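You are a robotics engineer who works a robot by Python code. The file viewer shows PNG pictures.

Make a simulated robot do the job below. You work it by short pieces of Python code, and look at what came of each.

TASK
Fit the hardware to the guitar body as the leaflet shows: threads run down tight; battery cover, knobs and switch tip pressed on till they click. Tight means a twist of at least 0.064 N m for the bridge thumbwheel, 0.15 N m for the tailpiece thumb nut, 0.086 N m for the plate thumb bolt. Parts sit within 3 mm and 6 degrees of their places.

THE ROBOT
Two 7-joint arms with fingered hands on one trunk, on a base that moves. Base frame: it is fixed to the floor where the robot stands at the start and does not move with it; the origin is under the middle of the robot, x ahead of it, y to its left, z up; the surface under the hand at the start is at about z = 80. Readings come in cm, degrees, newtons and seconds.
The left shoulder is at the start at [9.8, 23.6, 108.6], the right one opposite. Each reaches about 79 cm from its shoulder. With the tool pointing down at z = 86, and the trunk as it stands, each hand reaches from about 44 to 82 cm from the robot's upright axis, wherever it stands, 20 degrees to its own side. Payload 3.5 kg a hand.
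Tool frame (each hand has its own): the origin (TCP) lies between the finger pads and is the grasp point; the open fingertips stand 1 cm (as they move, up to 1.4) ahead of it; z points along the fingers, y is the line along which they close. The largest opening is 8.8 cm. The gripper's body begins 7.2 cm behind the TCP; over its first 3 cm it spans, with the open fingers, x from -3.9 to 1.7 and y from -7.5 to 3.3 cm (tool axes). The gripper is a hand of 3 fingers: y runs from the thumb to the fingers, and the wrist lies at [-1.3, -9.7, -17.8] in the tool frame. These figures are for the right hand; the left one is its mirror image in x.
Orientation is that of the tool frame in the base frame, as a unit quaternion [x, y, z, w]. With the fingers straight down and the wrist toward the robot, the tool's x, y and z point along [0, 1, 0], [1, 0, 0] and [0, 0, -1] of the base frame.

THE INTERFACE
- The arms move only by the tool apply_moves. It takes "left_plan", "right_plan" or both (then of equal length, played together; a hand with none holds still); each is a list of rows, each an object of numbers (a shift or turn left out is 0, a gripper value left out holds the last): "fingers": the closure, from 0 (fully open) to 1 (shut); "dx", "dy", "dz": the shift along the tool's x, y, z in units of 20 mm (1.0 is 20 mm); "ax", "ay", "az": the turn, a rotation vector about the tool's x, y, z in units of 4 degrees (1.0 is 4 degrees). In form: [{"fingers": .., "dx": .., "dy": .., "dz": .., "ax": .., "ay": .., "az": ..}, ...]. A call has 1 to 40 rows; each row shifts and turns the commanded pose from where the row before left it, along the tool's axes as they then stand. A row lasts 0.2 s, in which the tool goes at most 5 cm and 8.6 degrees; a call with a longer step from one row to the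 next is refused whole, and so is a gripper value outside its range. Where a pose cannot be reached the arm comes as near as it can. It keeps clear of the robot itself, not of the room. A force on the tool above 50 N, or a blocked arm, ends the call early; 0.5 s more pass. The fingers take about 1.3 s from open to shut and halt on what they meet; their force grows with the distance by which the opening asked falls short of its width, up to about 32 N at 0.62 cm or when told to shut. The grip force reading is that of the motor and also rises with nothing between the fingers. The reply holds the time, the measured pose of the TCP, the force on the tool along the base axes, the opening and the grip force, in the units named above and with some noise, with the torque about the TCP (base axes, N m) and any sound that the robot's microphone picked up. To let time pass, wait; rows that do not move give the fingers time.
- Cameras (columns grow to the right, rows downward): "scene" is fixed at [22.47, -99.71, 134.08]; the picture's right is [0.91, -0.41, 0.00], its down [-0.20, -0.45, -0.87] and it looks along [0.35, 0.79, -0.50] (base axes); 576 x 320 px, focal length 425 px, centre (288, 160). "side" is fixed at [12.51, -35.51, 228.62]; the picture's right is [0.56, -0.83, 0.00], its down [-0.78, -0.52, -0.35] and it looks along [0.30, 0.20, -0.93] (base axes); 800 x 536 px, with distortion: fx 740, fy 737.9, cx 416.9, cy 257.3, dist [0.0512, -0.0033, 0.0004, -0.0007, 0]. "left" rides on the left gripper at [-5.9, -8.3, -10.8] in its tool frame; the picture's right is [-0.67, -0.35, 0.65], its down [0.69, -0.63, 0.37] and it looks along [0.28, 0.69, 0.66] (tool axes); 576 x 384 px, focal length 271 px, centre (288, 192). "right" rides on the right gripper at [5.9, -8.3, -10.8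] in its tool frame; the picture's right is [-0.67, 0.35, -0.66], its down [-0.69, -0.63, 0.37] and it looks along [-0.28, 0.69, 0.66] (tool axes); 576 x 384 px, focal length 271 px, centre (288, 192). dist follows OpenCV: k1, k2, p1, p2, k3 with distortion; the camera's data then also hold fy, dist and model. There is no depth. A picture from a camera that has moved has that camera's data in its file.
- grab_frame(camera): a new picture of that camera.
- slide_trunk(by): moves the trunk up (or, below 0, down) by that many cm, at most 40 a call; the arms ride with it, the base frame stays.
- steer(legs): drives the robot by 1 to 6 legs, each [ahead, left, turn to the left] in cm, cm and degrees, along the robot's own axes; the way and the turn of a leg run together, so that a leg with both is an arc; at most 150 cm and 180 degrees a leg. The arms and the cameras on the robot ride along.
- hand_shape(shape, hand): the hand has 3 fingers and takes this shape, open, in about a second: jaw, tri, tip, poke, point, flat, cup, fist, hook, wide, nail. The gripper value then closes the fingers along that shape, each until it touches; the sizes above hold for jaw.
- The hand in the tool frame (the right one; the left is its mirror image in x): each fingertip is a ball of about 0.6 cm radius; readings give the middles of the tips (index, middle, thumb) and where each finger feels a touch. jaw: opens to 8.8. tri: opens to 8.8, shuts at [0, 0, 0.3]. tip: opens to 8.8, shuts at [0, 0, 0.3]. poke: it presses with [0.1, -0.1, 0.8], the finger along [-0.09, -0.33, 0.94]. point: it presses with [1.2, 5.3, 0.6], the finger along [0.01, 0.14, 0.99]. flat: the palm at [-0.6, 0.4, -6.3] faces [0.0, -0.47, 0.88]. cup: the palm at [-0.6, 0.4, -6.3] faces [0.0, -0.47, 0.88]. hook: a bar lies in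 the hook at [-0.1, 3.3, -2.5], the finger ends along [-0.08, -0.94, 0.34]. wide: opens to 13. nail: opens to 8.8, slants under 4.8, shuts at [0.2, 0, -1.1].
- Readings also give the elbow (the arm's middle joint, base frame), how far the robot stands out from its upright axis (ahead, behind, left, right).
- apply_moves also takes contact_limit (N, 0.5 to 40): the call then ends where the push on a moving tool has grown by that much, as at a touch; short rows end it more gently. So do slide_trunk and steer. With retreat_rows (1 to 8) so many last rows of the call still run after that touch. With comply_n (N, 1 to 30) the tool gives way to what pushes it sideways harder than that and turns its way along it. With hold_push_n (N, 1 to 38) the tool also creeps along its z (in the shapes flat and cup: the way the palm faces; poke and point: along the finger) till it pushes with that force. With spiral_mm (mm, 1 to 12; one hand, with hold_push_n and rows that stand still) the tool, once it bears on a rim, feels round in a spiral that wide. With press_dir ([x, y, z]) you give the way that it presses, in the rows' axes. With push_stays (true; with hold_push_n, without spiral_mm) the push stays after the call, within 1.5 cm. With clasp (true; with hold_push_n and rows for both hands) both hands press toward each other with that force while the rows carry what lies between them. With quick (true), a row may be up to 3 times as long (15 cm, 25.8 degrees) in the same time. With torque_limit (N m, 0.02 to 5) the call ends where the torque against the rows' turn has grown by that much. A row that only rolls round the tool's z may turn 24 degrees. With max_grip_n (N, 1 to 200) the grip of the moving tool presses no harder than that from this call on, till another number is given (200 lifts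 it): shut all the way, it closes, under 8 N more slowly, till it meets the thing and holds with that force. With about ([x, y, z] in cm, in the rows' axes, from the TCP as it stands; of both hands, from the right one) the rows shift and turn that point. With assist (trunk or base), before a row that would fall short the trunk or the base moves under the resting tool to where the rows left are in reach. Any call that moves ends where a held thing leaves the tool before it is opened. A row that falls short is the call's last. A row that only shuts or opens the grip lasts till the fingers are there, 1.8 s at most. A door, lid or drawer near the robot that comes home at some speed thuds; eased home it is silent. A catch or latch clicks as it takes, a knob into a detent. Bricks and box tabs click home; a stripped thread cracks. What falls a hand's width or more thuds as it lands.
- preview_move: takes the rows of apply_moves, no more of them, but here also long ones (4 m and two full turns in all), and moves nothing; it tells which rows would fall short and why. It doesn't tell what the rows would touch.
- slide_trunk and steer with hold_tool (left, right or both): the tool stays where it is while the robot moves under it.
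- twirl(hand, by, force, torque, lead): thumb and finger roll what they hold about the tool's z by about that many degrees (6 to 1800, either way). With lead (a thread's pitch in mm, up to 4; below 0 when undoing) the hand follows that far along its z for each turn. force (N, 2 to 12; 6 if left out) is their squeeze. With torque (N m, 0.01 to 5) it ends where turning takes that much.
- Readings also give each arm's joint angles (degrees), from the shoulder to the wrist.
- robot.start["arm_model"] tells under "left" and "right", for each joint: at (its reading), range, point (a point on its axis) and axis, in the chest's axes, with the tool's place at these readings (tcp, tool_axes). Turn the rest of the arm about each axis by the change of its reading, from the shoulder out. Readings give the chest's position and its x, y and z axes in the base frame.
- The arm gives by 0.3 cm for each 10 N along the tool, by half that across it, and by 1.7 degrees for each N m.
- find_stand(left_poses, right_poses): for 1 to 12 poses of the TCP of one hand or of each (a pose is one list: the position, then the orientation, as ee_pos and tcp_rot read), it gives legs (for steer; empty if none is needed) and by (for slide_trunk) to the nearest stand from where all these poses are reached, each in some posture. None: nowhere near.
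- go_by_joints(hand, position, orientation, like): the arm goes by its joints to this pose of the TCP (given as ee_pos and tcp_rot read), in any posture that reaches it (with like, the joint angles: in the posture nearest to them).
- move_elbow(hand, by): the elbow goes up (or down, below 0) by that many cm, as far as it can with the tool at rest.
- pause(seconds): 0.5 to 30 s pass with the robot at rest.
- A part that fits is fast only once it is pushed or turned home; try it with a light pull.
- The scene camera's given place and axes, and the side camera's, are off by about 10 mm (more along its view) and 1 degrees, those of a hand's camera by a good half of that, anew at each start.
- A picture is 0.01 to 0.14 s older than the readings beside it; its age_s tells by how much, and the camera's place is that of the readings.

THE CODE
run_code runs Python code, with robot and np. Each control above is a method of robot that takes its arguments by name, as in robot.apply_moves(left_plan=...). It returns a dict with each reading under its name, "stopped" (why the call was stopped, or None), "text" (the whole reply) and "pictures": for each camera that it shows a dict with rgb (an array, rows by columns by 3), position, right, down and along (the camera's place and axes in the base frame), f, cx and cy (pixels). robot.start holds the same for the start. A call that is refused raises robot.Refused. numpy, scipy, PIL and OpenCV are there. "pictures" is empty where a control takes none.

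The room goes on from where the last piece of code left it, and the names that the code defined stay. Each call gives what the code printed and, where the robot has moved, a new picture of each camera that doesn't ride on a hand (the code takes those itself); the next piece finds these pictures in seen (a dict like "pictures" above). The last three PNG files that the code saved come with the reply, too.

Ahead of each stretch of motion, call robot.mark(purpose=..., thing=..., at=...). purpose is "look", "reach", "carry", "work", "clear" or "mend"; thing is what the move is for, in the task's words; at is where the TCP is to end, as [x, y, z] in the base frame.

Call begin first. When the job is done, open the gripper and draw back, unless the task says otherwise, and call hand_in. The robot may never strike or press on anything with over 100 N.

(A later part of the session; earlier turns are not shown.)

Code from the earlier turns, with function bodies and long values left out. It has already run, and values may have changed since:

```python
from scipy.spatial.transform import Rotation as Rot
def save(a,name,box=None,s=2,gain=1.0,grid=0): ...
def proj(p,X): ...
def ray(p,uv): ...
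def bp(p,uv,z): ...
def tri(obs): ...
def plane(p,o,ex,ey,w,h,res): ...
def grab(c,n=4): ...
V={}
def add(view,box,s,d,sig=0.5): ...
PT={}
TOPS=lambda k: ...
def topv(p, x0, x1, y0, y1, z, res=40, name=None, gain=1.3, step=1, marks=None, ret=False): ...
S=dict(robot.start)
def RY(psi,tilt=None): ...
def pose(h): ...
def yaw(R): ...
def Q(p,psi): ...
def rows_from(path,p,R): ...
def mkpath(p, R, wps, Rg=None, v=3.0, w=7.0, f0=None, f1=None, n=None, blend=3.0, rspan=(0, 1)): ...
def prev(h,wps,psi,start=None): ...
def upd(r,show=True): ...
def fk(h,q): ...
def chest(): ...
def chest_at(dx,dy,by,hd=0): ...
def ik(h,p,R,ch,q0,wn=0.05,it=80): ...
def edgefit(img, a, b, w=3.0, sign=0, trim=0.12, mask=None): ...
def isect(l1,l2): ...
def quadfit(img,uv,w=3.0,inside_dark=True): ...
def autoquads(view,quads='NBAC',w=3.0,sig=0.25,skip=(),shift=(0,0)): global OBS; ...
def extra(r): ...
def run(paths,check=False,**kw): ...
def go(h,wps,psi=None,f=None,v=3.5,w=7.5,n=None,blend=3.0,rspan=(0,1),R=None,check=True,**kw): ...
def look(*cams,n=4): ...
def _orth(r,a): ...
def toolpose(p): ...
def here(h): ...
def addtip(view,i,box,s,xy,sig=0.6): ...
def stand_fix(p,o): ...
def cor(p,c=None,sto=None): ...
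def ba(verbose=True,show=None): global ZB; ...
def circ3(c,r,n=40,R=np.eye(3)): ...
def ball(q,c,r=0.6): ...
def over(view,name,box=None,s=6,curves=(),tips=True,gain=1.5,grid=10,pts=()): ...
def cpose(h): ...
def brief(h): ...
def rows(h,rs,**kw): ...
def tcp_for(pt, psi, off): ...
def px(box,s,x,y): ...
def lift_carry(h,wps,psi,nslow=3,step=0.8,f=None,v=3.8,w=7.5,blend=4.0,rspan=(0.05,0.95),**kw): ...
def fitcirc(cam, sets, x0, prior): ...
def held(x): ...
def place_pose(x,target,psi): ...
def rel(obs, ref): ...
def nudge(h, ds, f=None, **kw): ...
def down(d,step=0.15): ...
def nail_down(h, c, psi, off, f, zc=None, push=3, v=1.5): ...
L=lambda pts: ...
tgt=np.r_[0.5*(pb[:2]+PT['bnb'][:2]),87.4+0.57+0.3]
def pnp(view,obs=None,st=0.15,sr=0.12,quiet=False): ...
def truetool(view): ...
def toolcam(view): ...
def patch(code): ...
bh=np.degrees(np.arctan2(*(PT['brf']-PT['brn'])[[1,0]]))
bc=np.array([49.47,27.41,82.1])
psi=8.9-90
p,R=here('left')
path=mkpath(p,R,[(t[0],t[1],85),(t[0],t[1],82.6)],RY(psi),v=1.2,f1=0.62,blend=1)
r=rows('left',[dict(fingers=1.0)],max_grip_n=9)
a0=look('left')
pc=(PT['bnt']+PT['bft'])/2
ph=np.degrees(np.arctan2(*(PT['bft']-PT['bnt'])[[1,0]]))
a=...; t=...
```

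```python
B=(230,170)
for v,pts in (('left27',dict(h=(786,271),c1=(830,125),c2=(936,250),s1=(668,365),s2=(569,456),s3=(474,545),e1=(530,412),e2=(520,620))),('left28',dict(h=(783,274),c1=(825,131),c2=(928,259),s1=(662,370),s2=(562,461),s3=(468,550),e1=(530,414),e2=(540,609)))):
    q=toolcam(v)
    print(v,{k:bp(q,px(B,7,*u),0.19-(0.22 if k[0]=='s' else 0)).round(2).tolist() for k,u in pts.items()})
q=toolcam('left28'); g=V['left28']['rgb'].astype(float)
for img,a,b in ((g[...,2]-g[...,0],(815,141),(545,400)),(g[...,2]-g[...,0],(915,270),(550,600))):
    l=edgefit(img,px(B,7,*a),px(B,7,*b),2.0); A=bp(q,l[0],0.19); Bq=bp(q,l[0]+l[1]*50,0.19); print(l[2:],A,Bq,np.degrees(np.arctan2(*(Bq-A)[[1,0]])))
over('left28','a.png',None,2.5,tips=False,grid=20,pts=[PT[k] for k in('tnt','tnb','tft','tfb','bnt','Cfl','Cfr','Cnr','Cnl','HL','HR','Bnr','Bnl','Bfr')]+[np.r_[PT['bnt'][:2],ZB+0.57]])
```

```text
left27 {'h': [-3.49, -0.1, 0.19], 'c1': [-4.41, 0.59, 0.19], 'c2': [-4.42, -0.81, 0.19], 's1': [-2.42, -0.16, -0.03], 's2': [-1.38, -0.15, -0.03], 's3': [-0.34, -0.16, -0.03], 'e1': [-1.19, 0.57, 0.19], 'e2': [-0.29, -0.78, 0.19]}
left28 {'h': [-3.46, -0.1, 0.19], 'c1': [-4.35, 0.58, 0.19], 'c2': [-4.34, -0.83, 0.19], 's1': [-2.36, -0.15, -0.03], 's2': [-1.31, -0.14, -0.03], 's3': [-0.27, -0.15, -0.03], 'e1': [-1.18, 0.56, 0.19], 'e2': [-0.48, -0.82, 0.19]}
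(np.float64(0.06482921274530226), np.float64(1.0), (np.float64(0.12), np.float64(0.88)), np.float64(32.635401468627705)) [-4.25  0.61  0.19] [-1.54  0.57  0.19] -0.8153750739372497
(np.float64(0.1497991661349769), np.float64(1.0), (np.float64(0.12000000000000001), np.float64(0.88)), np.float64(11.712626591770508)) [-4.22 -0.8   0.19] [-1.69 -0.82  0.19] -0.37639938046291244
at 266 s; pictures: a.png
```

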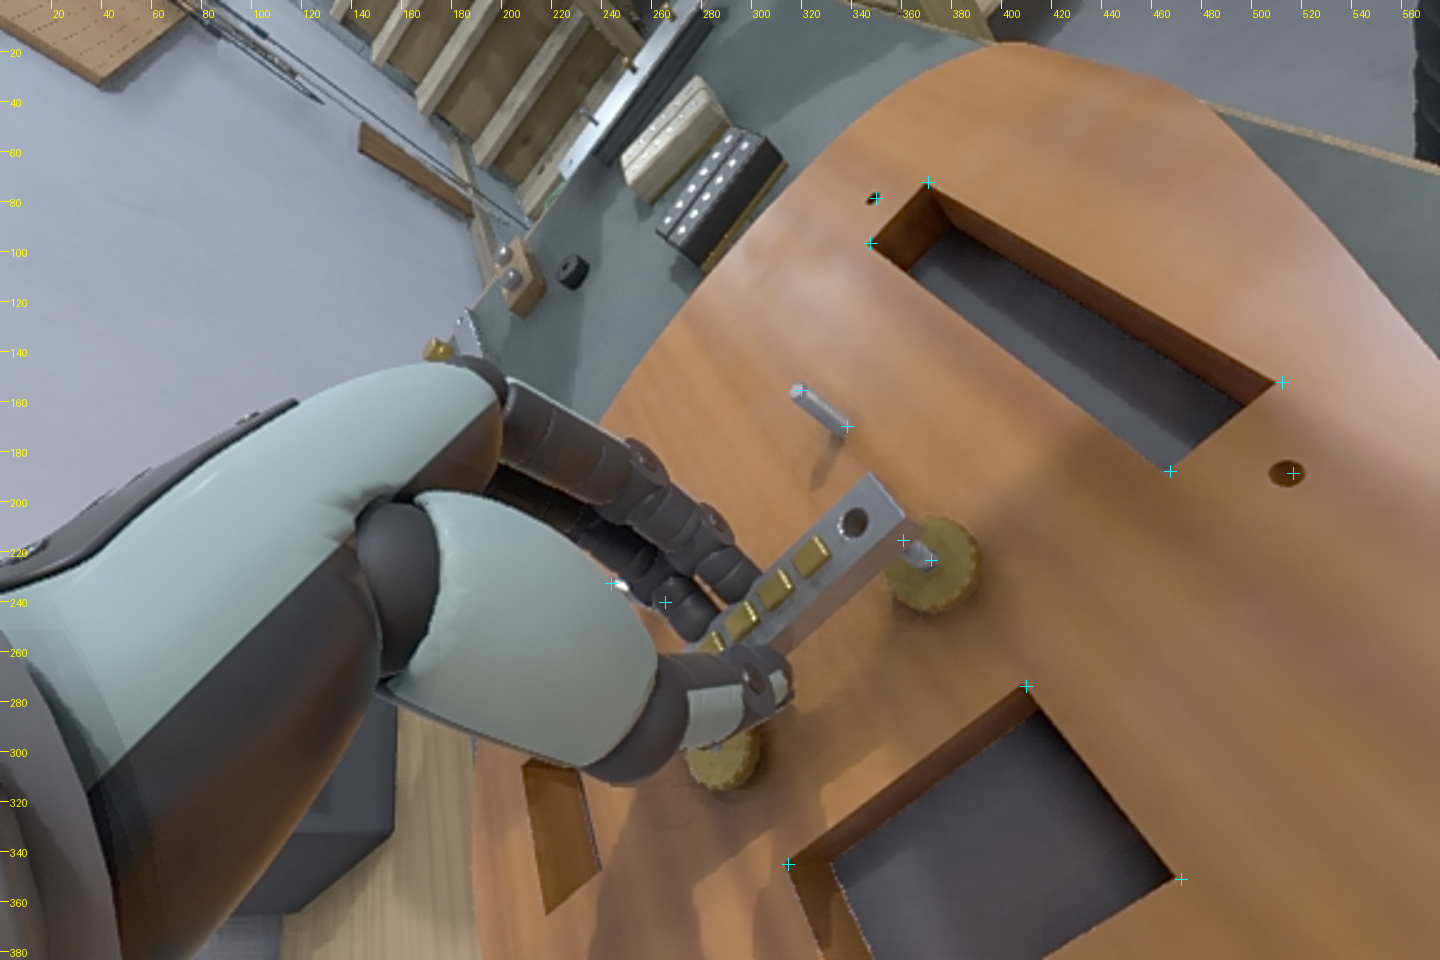

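```python
print(list(autoquads('left28','BC',w=4)))
add('left28',(0,0),2.5,dict(HL=(1287,473),HR=(873,198),tnt=(797,390),tnb=(842,427)),0.6)
pnp('left28')
def correction(view,ptool,pworld):
    tp,R=truetool(view); A=np.array([tp+R@np.array(x) for x in ptool]); Bw=np.array(pworld,float)
    a=A[:,:2]-A[:,:2].mean(0); b=Bw[:,:2]-Bw[:,:2].mean(0)
    ang=np.arctan2((a[:,0]*b[:,1]-a[:,1]*b[:,0]).sum(),(a*b).sum()) if len(A)>1 else 0.
    Rz=Rot.from_euler('z',ang).as_matrix(); c=A.mean(0)
    tn=Rz@(tp-c)+c+np.r_[(Bw.mean(0)-c)[:2],0]
    print('now',A.round(2).tolist(),'want',Bw.round(2).tolist(),'shift',(tn-tp).round(2),'turn %.2f'%np.degrees(ang))
    return tn-tp,np.degrees(ang)
def relmove(h,steps,f=None,**kw):
    # steps: list of (base shift, turn about the vertical in degrees), cumulative; rows relative to the commanded pose
    p,R=here(h); path=[]; q,Rq=p.copy(),R.copy()
    for d,a in steps:
        q=q+np.asarray(d,float); Rq=Rot.from_euler('z',a,degrees=True).as_matrix()@Rq; path.append((q,Rq,f))
    return rows(h,rows_from(path,p,R),**kw)
BRT=[(-3.45,-0.105,0.19),(3.95,-0.155,0.19)]
d,ang=correction('left28',BRT,[PT['bnt'],PT['bft']])
r=relmove('left',[(d/2+[0,0,-0.35],ang/2)]*2)
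a=look('left')
print(list(autoquads(a,'BC',w=4))); pnp(a)
d,ang=correction(a,BRT,[PT['bnt'],PT['bft']])
over(a,'a.png',(230,170,390,320),7,tips=False,grid=10,pts=[PT['bnt'],PT['bft'],np.r_[PT['bnt'][:2],ZB+0.57]])
```

```text
['Bfr', 'Bnr', 'Bnl', 'Cfl', 'Cfr', 'Cnr', 'Cnl']
left28 pnp shift [-0.04  0.03 -0.02] rot [0.   0.11 0.03] res {'Bfr': [0.1, 0.1], 'Bnr': [0.0, 0.8], 'Bnl': [-0.4, 0.0], 'Cfl': [0.2, -0.6], 'Cfr': [0.2, -0.1], 'Cnr': [-0.1, -0.1], 'Cnl': [-0.2, -0.2], 'HL': [-0.0, 0.0], 'HR': [0.2, 0.4], 'tnt': [0.3, 0.2], 'tnb': [0.7, -0.0]}
now [[51.01, -9.22, 89.27], [58.39, -8.73, 89.25]] want [[50.85, -9.38, 87.45], [58.24, -8.98, 87.42]] shift [-0.16 -0.2   0.  ] turn -0.65
left t=266.4 pos [54.41 -9.36 88.65] (read [54.34, -9.36, 88.62] ) yaw -87.1 tilt [-0.1 -0.1] F [-0.1, 0.5, -1.1] T [0.04, 0.02, -0.01] w 1.15 grip 8.9 tips [[-0.48, 0.89, 0.27], [0.92, 0.86, 0.23], [-0.1, -1.24, 0.26]] q [88, 50, -43, 106, 124, -92, 11] el [43.0, 24.0, 96.0]
  >> left_touch: [[-0.52, 0.52, 0.27], [0.85, 0.53, 0.28], [0.01, -0.87, 0.24]]
  >> left joints allow a turn about the tool's z of: [50.0, -160.0]
views ['left29']
['Bfr', 'Bnr', 'Bnl', 'Cfl', 'Cfr', 'Cnr', 'Cnl']
left29 pnp shift [-0.09  0.07  0.05] rot [-0.02  0.08 -0.02] res {'Bfr': [0.2, 0.1], 'Bnr': [0.1, 0.8], 'Bnl': [-0.4, -0.0], 'Cfl': [0.3, -0.7], 'Cfr': [0.2, -0.0], 'Cnr': [0.1, 0.1], 'Cnl': [-0.2, -0.2]}
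now [[50.85, -9.34, 88.5], [58.24, -8.92, 88.49]] want [[50.85, -9.38, 87.45], [58.24, -8.98, 87.42]] shift [-0.   -0.05  0.  ] turn -0.12
at 266 s; pictures: scene, side, a.png
```

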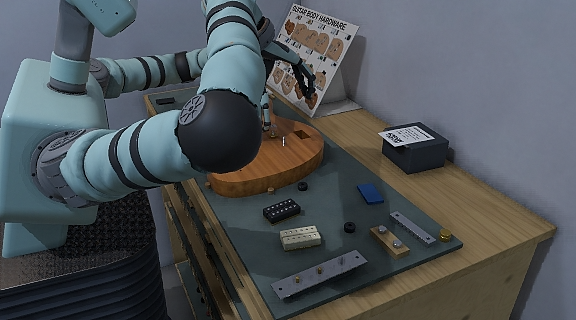

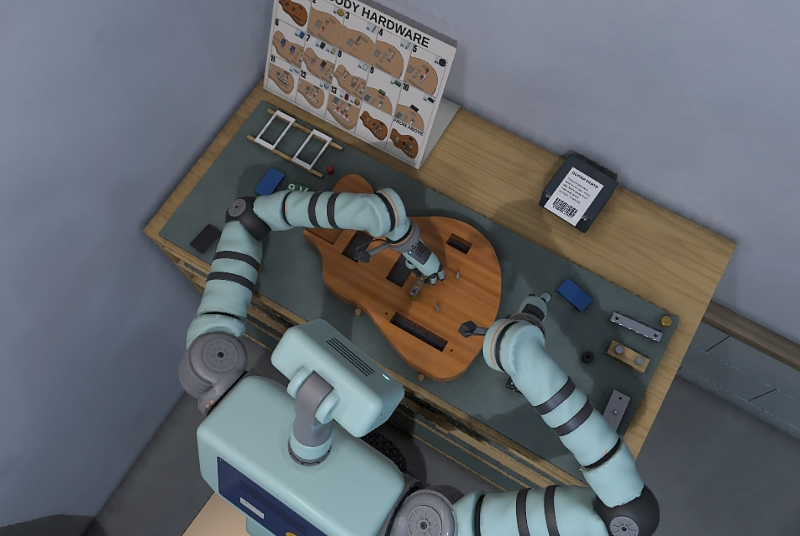

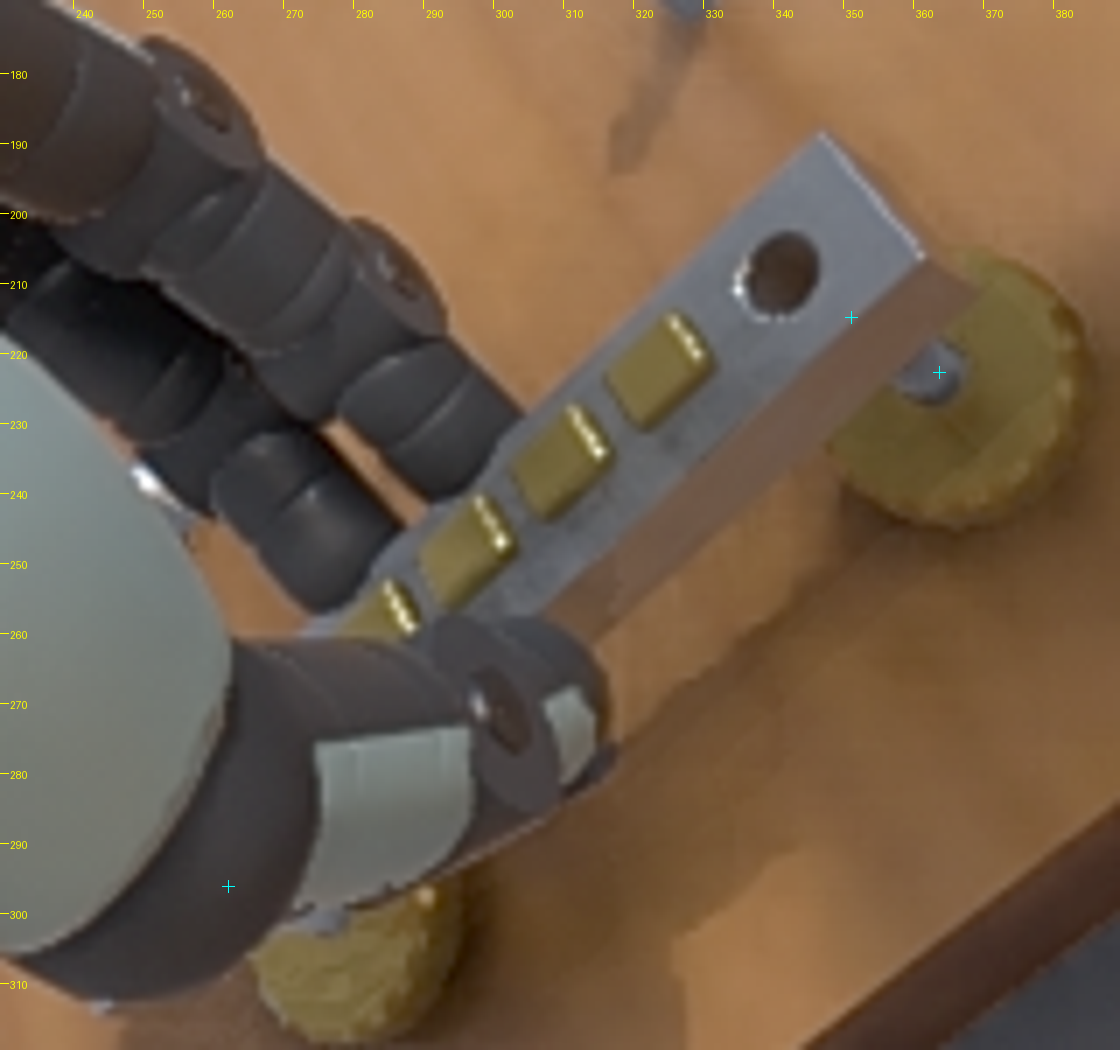

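```python
r=relmove('left',[((0.03,-0.06,-0.02),-0.1)]+[(x,0) for x in down(1.95,0.15)],contact_limit=3)
a=look('left')
over(a,'a.png',(230,170,390,320),7,tips=False,grid=10,pts=[PT['bnt'],PT['bft']])
```

```text
left t=269.9 pos [54.5  -9.38 87.  ] (read [54.36, -9.35, 87.01] ) yaw -87.1 tilt [-0.1 -0. ] F [0.0, -1.0, 1.0] T [0.0, 0.02, -0.03] w 1.15 grip 8.9 tips [[-0.48, 0.89, 0.27], [1.1, 0.91, 0.19], [-0.1, -1.24, 0.26]] q [84, 49, -42, 106, 121, -92, 10] el [42.0, 24.0, 95.0]
  >> left_touch: [[-0.46, 0.48, 0.22], [1.04, 0.47, 0.3], [0.04, -0.87, 0.11]]
  >> left joints allow a turn about the tool's z of: [60.0, -170.0]
  >> stopped in row 14 (left hand): the force on the tool changed by as much as was asked; the commanded pose now lies on the row's line, as far along as the tool got
views ['left30']
at 270 s; pictures: scene, side, a.png
```

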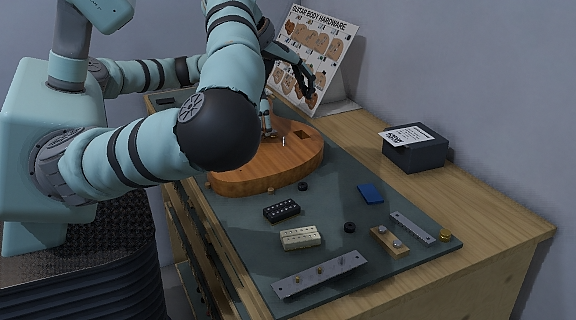

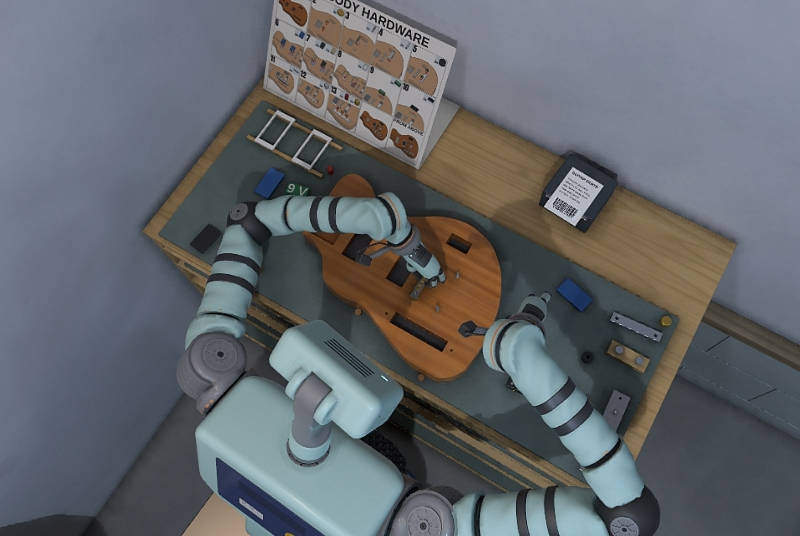

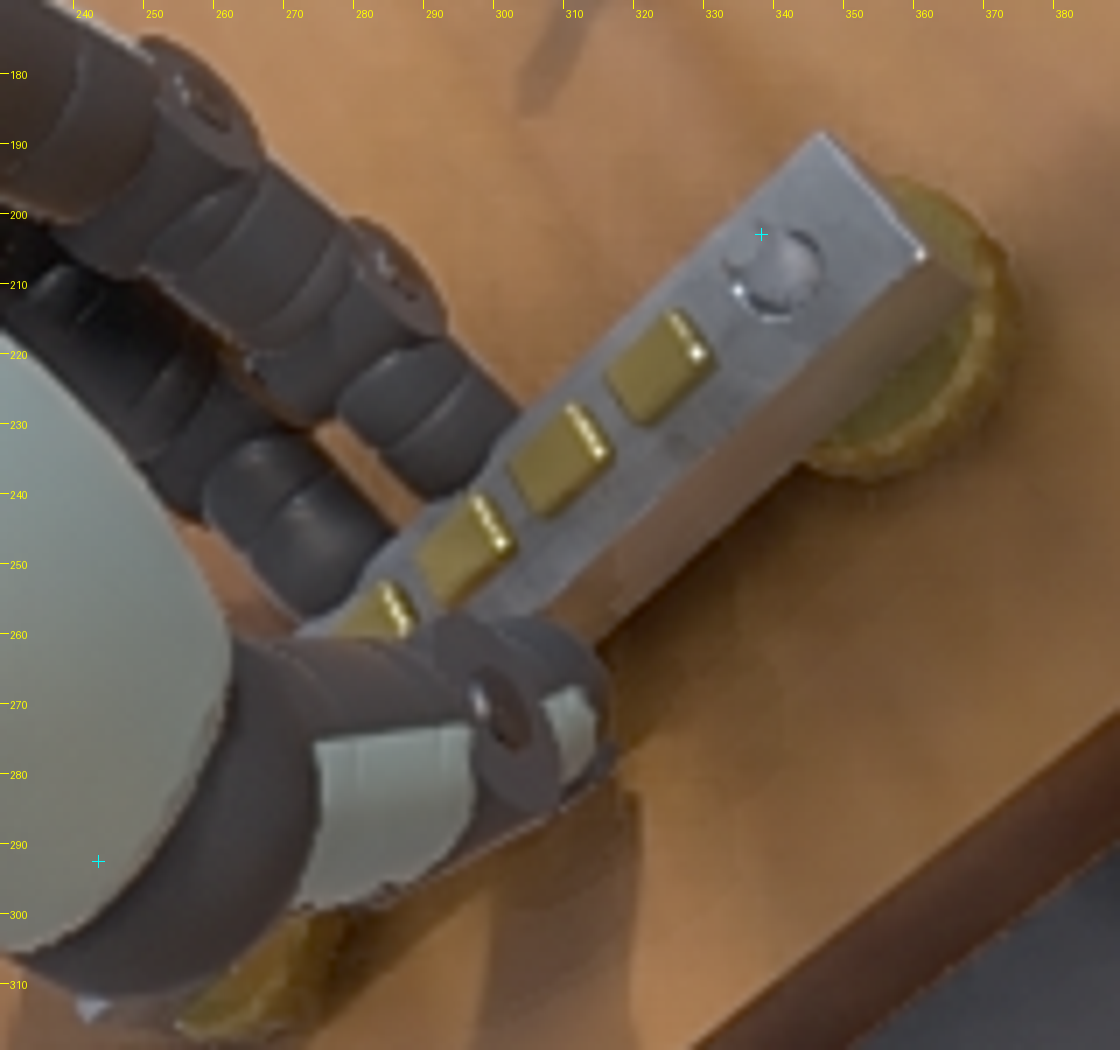

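```python
tc=(PT['tl']+PT['tr'])/2; th=np.degrees(np.arctan2(*(PT['tl']-PT['tr'])[[1,0]])); print(tc,th,np.linalg.norm(PT['tl']-PT['tr']),np.linalg.norm(PT['tft']-PT['tnt']))
print(prev('right',[(tc[0],tc[1],90),(tc[0],tc[1],82.2),(tc[0],tc[1],92)],th-90)['text'])
print(prev('right',[(tc[0],tc[1],90),(tc[0],tc[1],82.2),(tc[0],tc[1],92),(62,-30,93),(54.8,-14.6,93),(54.8,-14.6,86.4)],[th-90]*3+[-40,-87,-87])['text'])
print(robot.find_stand(right_poses=[Q((tc[0],tc[1],82.2),th-90),Q((54.8,-14.6,86.4),-87)])['text'])
cp,cR=chest()
for nm,p,y in [('tail',(tc[0],tc[1],82.2),8),('tailP',(54.8,-14.6,86.4),-87),('plate',(48.5,-54.3,84),-85),('plateP',(45,-14,86.5),3),('black',(49.5,-35,83),-80),('cream',(49.5,-44,83),-97),('foam2',(70,-36,82),-10),('brP',(54.3,-3.8,86),-87),('neckP',(53.7,6.7,86),-87),('knob2',(75,-54,82.5),-30)]:
    q,err,el,mg=ik('right',p,RY(y),(cp,cR),[90,60,-50,90,-110,90,-130],0.3); print(nm,y,round(err,1),q.round(),el.round(),round(mg))
save(V['scene0'],'a.png',(360,195,470,265),12,1.4,10)
```

```text
[ 70.88 -49.79  82.49] 97.89819434021214 8.161523253803603 8.18213611670128
right hand would fall short: row 1, 2, 3 (row 1: joint 7 at its end (1 is at the shoulder); short by 2.2 cm and 1.0 degrees; another posture of the arm reaches the last pose; with assist the robot looks for a place from which the rows are in reach)
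right fingertips at the last pose, as now bent (base frame): [[75.5, -48.5, 92.1], [75.8, -49.9, 92.0], [65.8, -50.4, 92.2]]
right hand would fall short: row 1, 2, 3, 5, 6 (row 1: joint 7 at its end (1 is at the shoulder); short by 2.2 cm and 1.0 degrees; the last pose is in reach with the trunk moved by -5.0 cm; with assist the robot looks for a place from which the rows are in reach)
right fingertips at the last pose, as now bent (base frame): [[55.4, -19.4, 86.5], [54.0, -19.5, 86.4], [54.4, -9.5, 86.6]]
legs: [[7.5, 0.0, 0.0]]
by: 0.0
tail 8 0.1 [ 106.   82.  -96.   83. -100.   46. -171.] [ 35. -60. 107.] 1
tailP -87 0.0 [ 140.   22. -111.   82. -105.  121.  -61.] [ 42. -29. 115.] 30
plate -85 0.0 [ 116.  100. -102.  128. -151.  124.  -88.] [ 26. -64. 110.] 13
plateP 3 0.0 [ 140.   44.  -99.  135. -135.   91.  -85.] [ 42. -40. 118.] 9
black -80 0.0 [ 134.   61. -114.  126. -126.  115.  -55.] [ 40. -50. 115.] 18
cream -97 0.0 [ 131.   76. -116.  123. -130.  122.  -59.] [ 36. -56. 113.] 21
foam2 -10 0.0 [ 118.   67. -105.   95. -130.   64. -121.] [ 40. -54. 109.] 34
brP -87 0.0 [ 140.   -1. -114.   51. -104.  132.  -75.] [ 39. -19. 111.] 22
neckP -87 8.3 [ 140.  -22. -125.    9.  -99.  143.  -96.] [ 34. -12. 105.] 1
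knob2 -30 0.0 [ 111.   71. -104.   70. -119.   62. -133.] [ 39. -56. 107.] 39
at 270 s; pictures: scene, side, a.png
```

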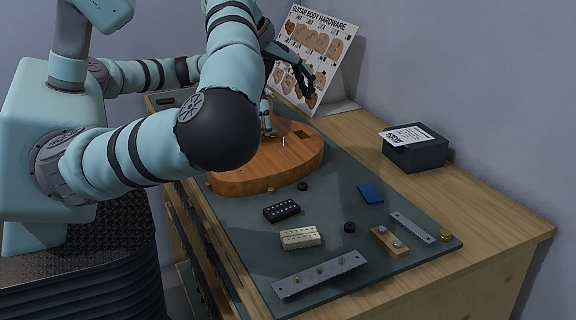

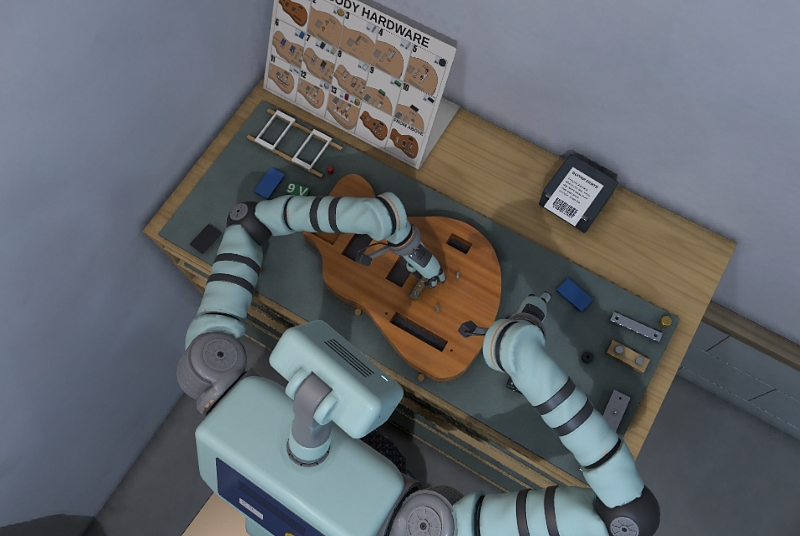

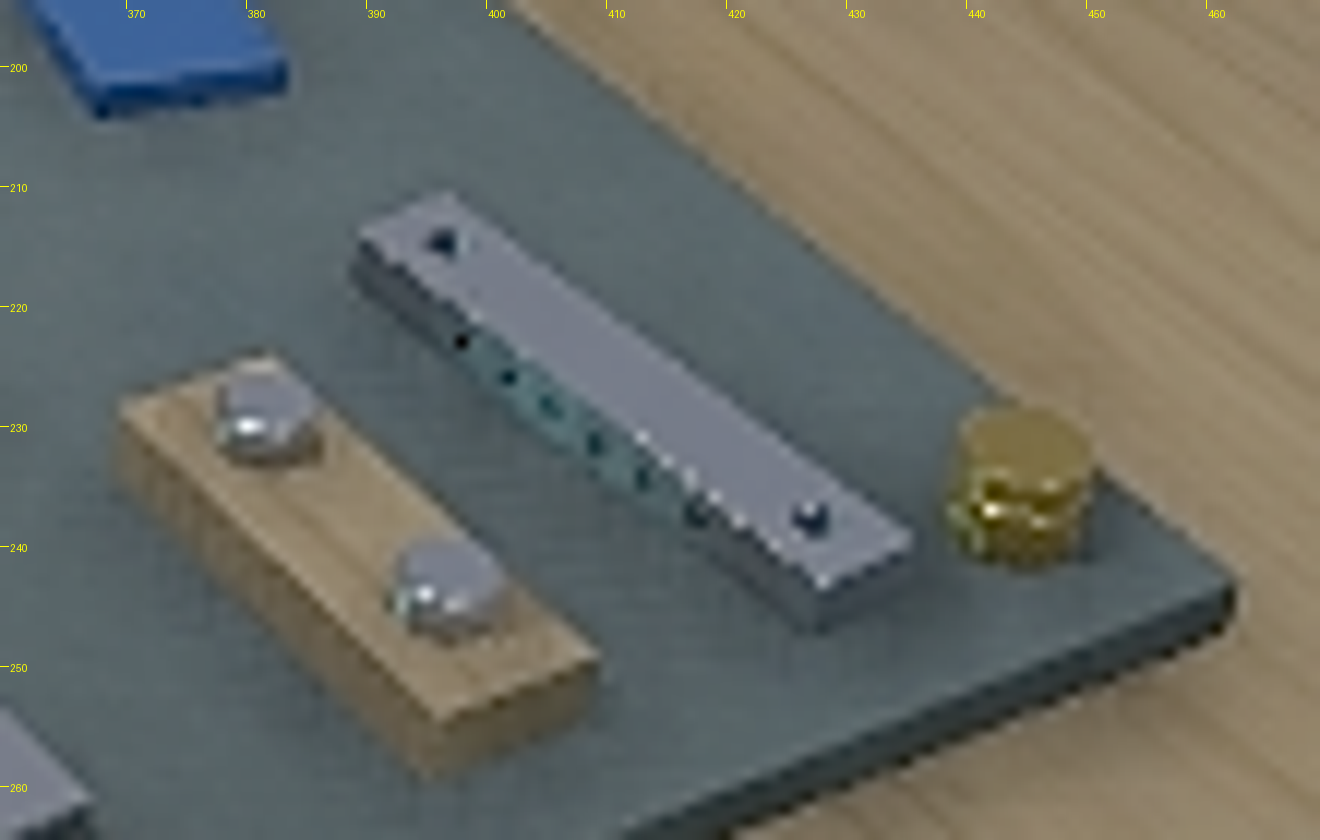

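```python
cp,cR=chest()
for nm,p,ys in [('tail',(tc[0],tc[1],82.2),(8,)),('tailP',(54.8,-14.6,86.4),(93,)),('nut1',(57.8,-28,82),(0,30,60)),('nut2',(60,-44.5,82),(0,30)),('postf',(58.9,-14.4,87),(30,60,90)),('postn',(50.7,-14.8,87),(30,60,90)),('plate',(48.5,-54.3,84),(-85,95)),('plateP',(45,-14,86.5),(3,)),('black',(49.5,-35,83),(100,10)),('cream',(49.5,-44,83),(83,-7)),('foam2',(70,-36,82),(-10,80)),('brP',(54.3,-3.8,86),(93,3)),('neckP',(53.7,6.7,86),(93,3)),('knob2',(75,-54,82.5),(-30,0)),('bolt2',(64.4,-53.2,83),(0,30)),('HL',(44.6,-6.6,86),(30,60,90)),('HR',(45.4,-21.6,86),(30,60,90))]:
    for y in ys:
        q,err,el,mg=ik('right',p,RY(y),(cp,cR),[90,60,-50,90,110,-90,130 if y<30 else 30],0.3); print(nm,y,round(err,1),q.round(),el.round(),round(mg))
```

```text
tail 8 0.0 [ 68.  71. -35.  82.  91. -75.  37.] [ 34. -61.  96.] 62
tailP 93 0.0 [ 87.  45. -46. 100. 123. -91.   3.] [ 44. -48.  95.] 41
nut1 0 0.0 [ 93.  68. -69. 124.  83. -96. 111.] [ 39. -57. 101.] 20
nut1 30 0.0 [ 80.  72. -55. 121.  85. -75.  64.] [ 36. -59.  99.] 23
nut1 60 0.0 [ 72.  68. -43. 111. 107. -74.  17.] [ 36. -59.  95.] 33
nut2 0 0.0 [ 65.  89. -44. 117.  83. -74.  75.] [ 28. -64. 101.] 27
nut2 30 0.0 [ 56.  88. -33. 109. 103. -63.  24.] [ 27. -65.  99.] 35
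postf 30 0.0 [102.  51. -66. 110.  89. -86.  81.] [ 44. -48. 102.] 34
postf 60 0.0 [ 93.  49. -54. 103. 102. -80.  36.] [ 44. -49.  98.] 41
postf 90 0.0 [ 88.  40. -42.  90. 122. -96.   1.] [ 45. -46.  94.] 42
postn 30 0.0 [107.  55. -71. 128.  90. -90.  98.] [ 43. -49. 105.] 16
postn 60 0.0 [ 95.  57. -59. 123.  99. -77.  51.] [ 43. -52. 101.] 21
postn 90 0.0 [ 88.  51. -49. 111. 120. -84.  11.] [ 43. -51.  97.] 33
plate -85 2.9 [ 124.   99. -111.  128.  115. -122.  171.] [ 26. -63. 110.] 1
plate 95 0.0 [  29.   87.    1.   93.  161. -115.  -42.] [ 22. -66.  97.] 3
plateP 3 0.0 [132.  45. -92. 135. 101. -99. 150.] [ 43. -41. 115.] 9
black 100 0.0 [ 58.  75. -27. 113. 143. -96. -24.] [ 31. -63.  95.] 21
black 10 0.0 [ 62.  87. -37. 143.  85. -89.  93.] [ 29. -64. 100.] 1
cream 83 0.0 [ 34.  80.  -2. 110. 142. -97. -22.] [ 24. -65.  94.] 22
cream -7 0.0 [ 38. 104. -19. 140.  83. -77.  96.] [ 22. -66. 106.] 4
foam2 -10 0.0 [ 88.  64. -61.  95.  81. -88.  90.] [ 40. -56.  99.] 49
foam2 80 0.0 [  78.   45.  -21.   58.  122. -113.  -23.] [ 42. -50.  92.] 42
brP 93 0.0 [ 93.  28. -49.  89. 113. -90.   8.] [ 46. -39.  94.] 51
brP 3 0.0 [ 123.   28.  -85.  101.   97. -101.  132.] [ 46. -34. 109.] 40
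neckP 93 0.0 [100.  10. -50.  70. 107. -87.   7.] [ 45. -29.  96.] 33
neckP 3 0.0 [ 124.    7.  -81.   77.   98. -103.  128.] [ 44. -24. 107.] 30
knob2 -30 0.0 [ 83.  67. -52.  70.  79. -85.  78.] [ 38. -57.  98.] 68
knob2 0 0.0 [ 74.  65. -34.  65.  87. -77.  34.] [ 37. -58.  95.] 63
bolt2 0 0.0 [ 59.  88. -36.  99.  92. -69.  50.] [ 28. -65. 100.] 45
bolt2 30 0.0 [ 50.  75. -13.  87. 110. -82.   8.] [ 29. -64.  94.] 54
HL 30 0.0 [117.  37. -78. 127.  90. -96. 119.] [ 46. -40. 107.] 17
HL 60 0.0 [104.  42. -67. 125.  90. -82.  73.] [ 46. -44. 101.] 19
HL 90 0.0 [ 96.  40. -58. 116. 107. -78.  28.] [ 46. -44.  98.] 28
HR 30 2.0 [ 98.  69. -64. 143.  90. -92. 100.] [ 39. -56. 104.] 1
HR 60 0.0 [ 84.  71. -50. 138. 100. -76.  51.] [ 37. -59. 100.] 6
HR 90 0.0 [ 80.  67. -45. 128. 123. -78.   9.] [ 38. -58.  98.] 16
at 270 s; pictures: none, as the robot has not moved
```

```python
robot.mark(purpose='clear',thing='bridge',at=[55.9,32.4,90])
r=rows('left',[dict(fingers=0.68)])
p,R=here('left')
path=mkpath(p,R,[p+[0,0,7],(55.9,28,94),(55.9,32.4,89)],RY(-86.7),v=4,blend=4)
path=[(a,b,None if i<3 else 0.38) for i,(a,b,c) in enumerate(path)]
run({'left':path},True)
robot.mark(purpose='reach',thing='tailpiece',at=[float(tc[0]),float(tc[1]),82.3])
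tgt=[tc[0]-1,tc[1]+0.5,96]
q,err,el,mg=ik('right',tgt,RY(7.9),chest(),[68,71,-35,82,91,-75,37],0.1); print(q,err,el)
r=upd(robot.go_by_joints(hand='right',position=[float(v) for v in tgt],orientation=Q(tgt,7.9)[3:],like=[float(v) for v in q])); brief('right'); extra(r)
a,b=look('left','right')
over(a,'a.png',None,2.5,tips=False,grid=20)
over(b,'b.png',None,2.5,tips=False,grid=20,pts=[PT[k] for k in('tl','tr','nut1','nut2','bolt1','bolt2','knob2','f2a','f2b','f2c','f2d')])
```

```text
left t=271.4 pos [54.5  -9.38 86.98] (read [54.37, -9.34, 86.99] ) yaw -87.1 tilt [-0.1 -0.1] F [0.7, 0.9, -0.2] T [0.02, 0.01, 0.01] w 2.87 grip 0.1 tips [[-0.41, 2.07, 0.26], [0.97, 1.85, 0.37], [0.04, -2.13, 0.2]] q [84, 49, -42, 106, 121, -92, 10] el [42.0, 24.0, 95.0]
  >> left_mean force: [0.17, 0.1, 0.59]
  >> right_mean force: [-0.07, -0.07, 0.02]
  >> left joints allow a turn about the tool's z of: [60.0, -170.0]
NOT MOVED: left hand would fall short: row 13 (row 13: joint 5 at its end (1 is at the shoulder); short by 3.8 cm and 0.0 degrees; another posture of the arm reaches the last pose; with assist the robot looks for a place from which the rows are in reach)
left fingertips at the last pose, as now bent (base frame): [[55.7, 30.4, 88.7], [57.2, 30.5, 88.7], [56.0, 34.5, 88.8]]
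Traceback (most recent call last):
  File "code51", line 7, in <module>
    run({'left':path},True)
    ~~~^^^^^^^^^^^^^^^^^^^^
  File "code13", line 18, in run
    print('NOT MOVED:',pr['text']); raise RuntimeError('out of reach')
                                    ^^^^^^^^^^^^^^^^^^^^^^^^^^^^^^^^^^
RuntimeError: out of reach
at 271 s; pictures: scene, side
```

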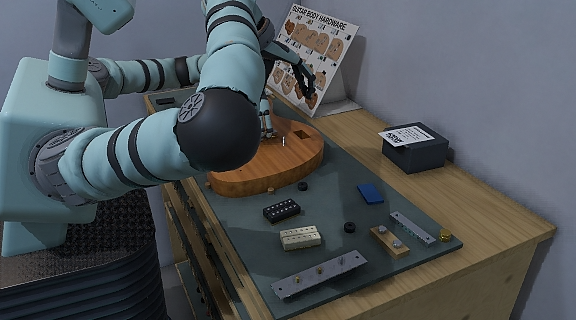

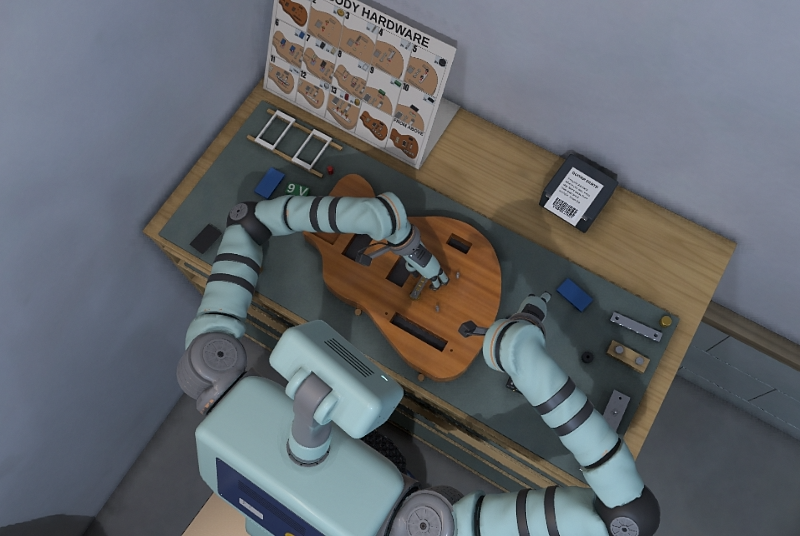

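```python
print(prev('left',[(54.5,-9.4,94),(55.9,32.4,92),(55.9,32.4,82.3),(55.9,32.4,91),(53.7,6.7,91),(53.7,6.7,86.3)],[-87,3,3,3,3,3])['text'])
p,R=here('left')
path=mkpath(p,R,[p+[0,0,7],(55.9,28,94),(55.9,32.4,90)],RY(3.3),v=4,blend=4,rspan=(0.1,0.95))
path=[(a,b,None if i<3 else 0.07) for i,(a,b,c) in enumerate(path)]
run({'left':path},True)
robot.mark(purpose='reach',thing='tailpiece',at=[float(tc[0]),float(tc[1]),82.3])
tgt=[tc[0]-1,tc[1]+0.5,96]
q,err,el,mg=ik('right',tgt,RY(7.9),chest(),[68,71,-35,82,91,-75,37],0.1); print(q,err,el)
r=upd(robot.go_by_joints(hand='right',position=[float(v) for v in tgt],orientation=Q(tgt,7.9)[3:],like=[float(v) for v in q])); brief('right'); extra(r)
a,b=look('left','right')
over(a,'a.png',None,2.5,tips=False,grid=20)
over(b,'b.png',None,2.5,tips=False,grid=20,pts=[PT[k] for k in('tl','tr','nut1','nut2','bolt1','bolt2','knob2','f2a','f2b','f2c','f2d')])
```

```text
every row is in reach
left fingertips at the last pose, as now bent (base frame): [[55.9, 6.2, 86.0], [55.8, 7.7, 86.0], [51.8, 6.6, 86.1]]
left t=276.0 pos [55.98 32.28 90.12] (read [56.03, 32.21, 90.08] ) yaw 3.0 tilt [0.2 0.1] F [0.4, 0.6, 0.0] T [-0.01, 0.01, -0.01] w 8.24 grip 0.2 tips [[-0.53, 4.74, 0.29], [0.9, 4.79, 0.3], [0.07, -4.74, 0.16]] q [53, 119, -38, 110, 112, -51, 40] el [18.0, 38.0, 112.0]
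  >> left joints allow a turn about the tool's z of: [80.0, -80.0]
[ 85.47  75.85 -36.56  80.04 105.63 -93.6   42.96] 3.593743765193027e-14 [ 35.38 -59.86 102.27]
right t=280.8 pos [ 69.85 -49.28  96.04] (read [69.89, -49.37, 95.9] ) yaw 8.0 tilt [0.2 0. ] F [-0.4, 0.3, 0.4] T [0.02, 0.0, 0.01] w 8.77 grip 0.1 tips [[0.48, 4.88, 0.22], [-0.88, 5.0, 0.32], [0.0, -5.08, 0.11]] q [86, 77, -37, 81, 106, -94, 44] el [35.0, -60.0, 102.0]
views ['left31', 'right31']
at 281 s; pictures: scene, side, a.png, b.png
```

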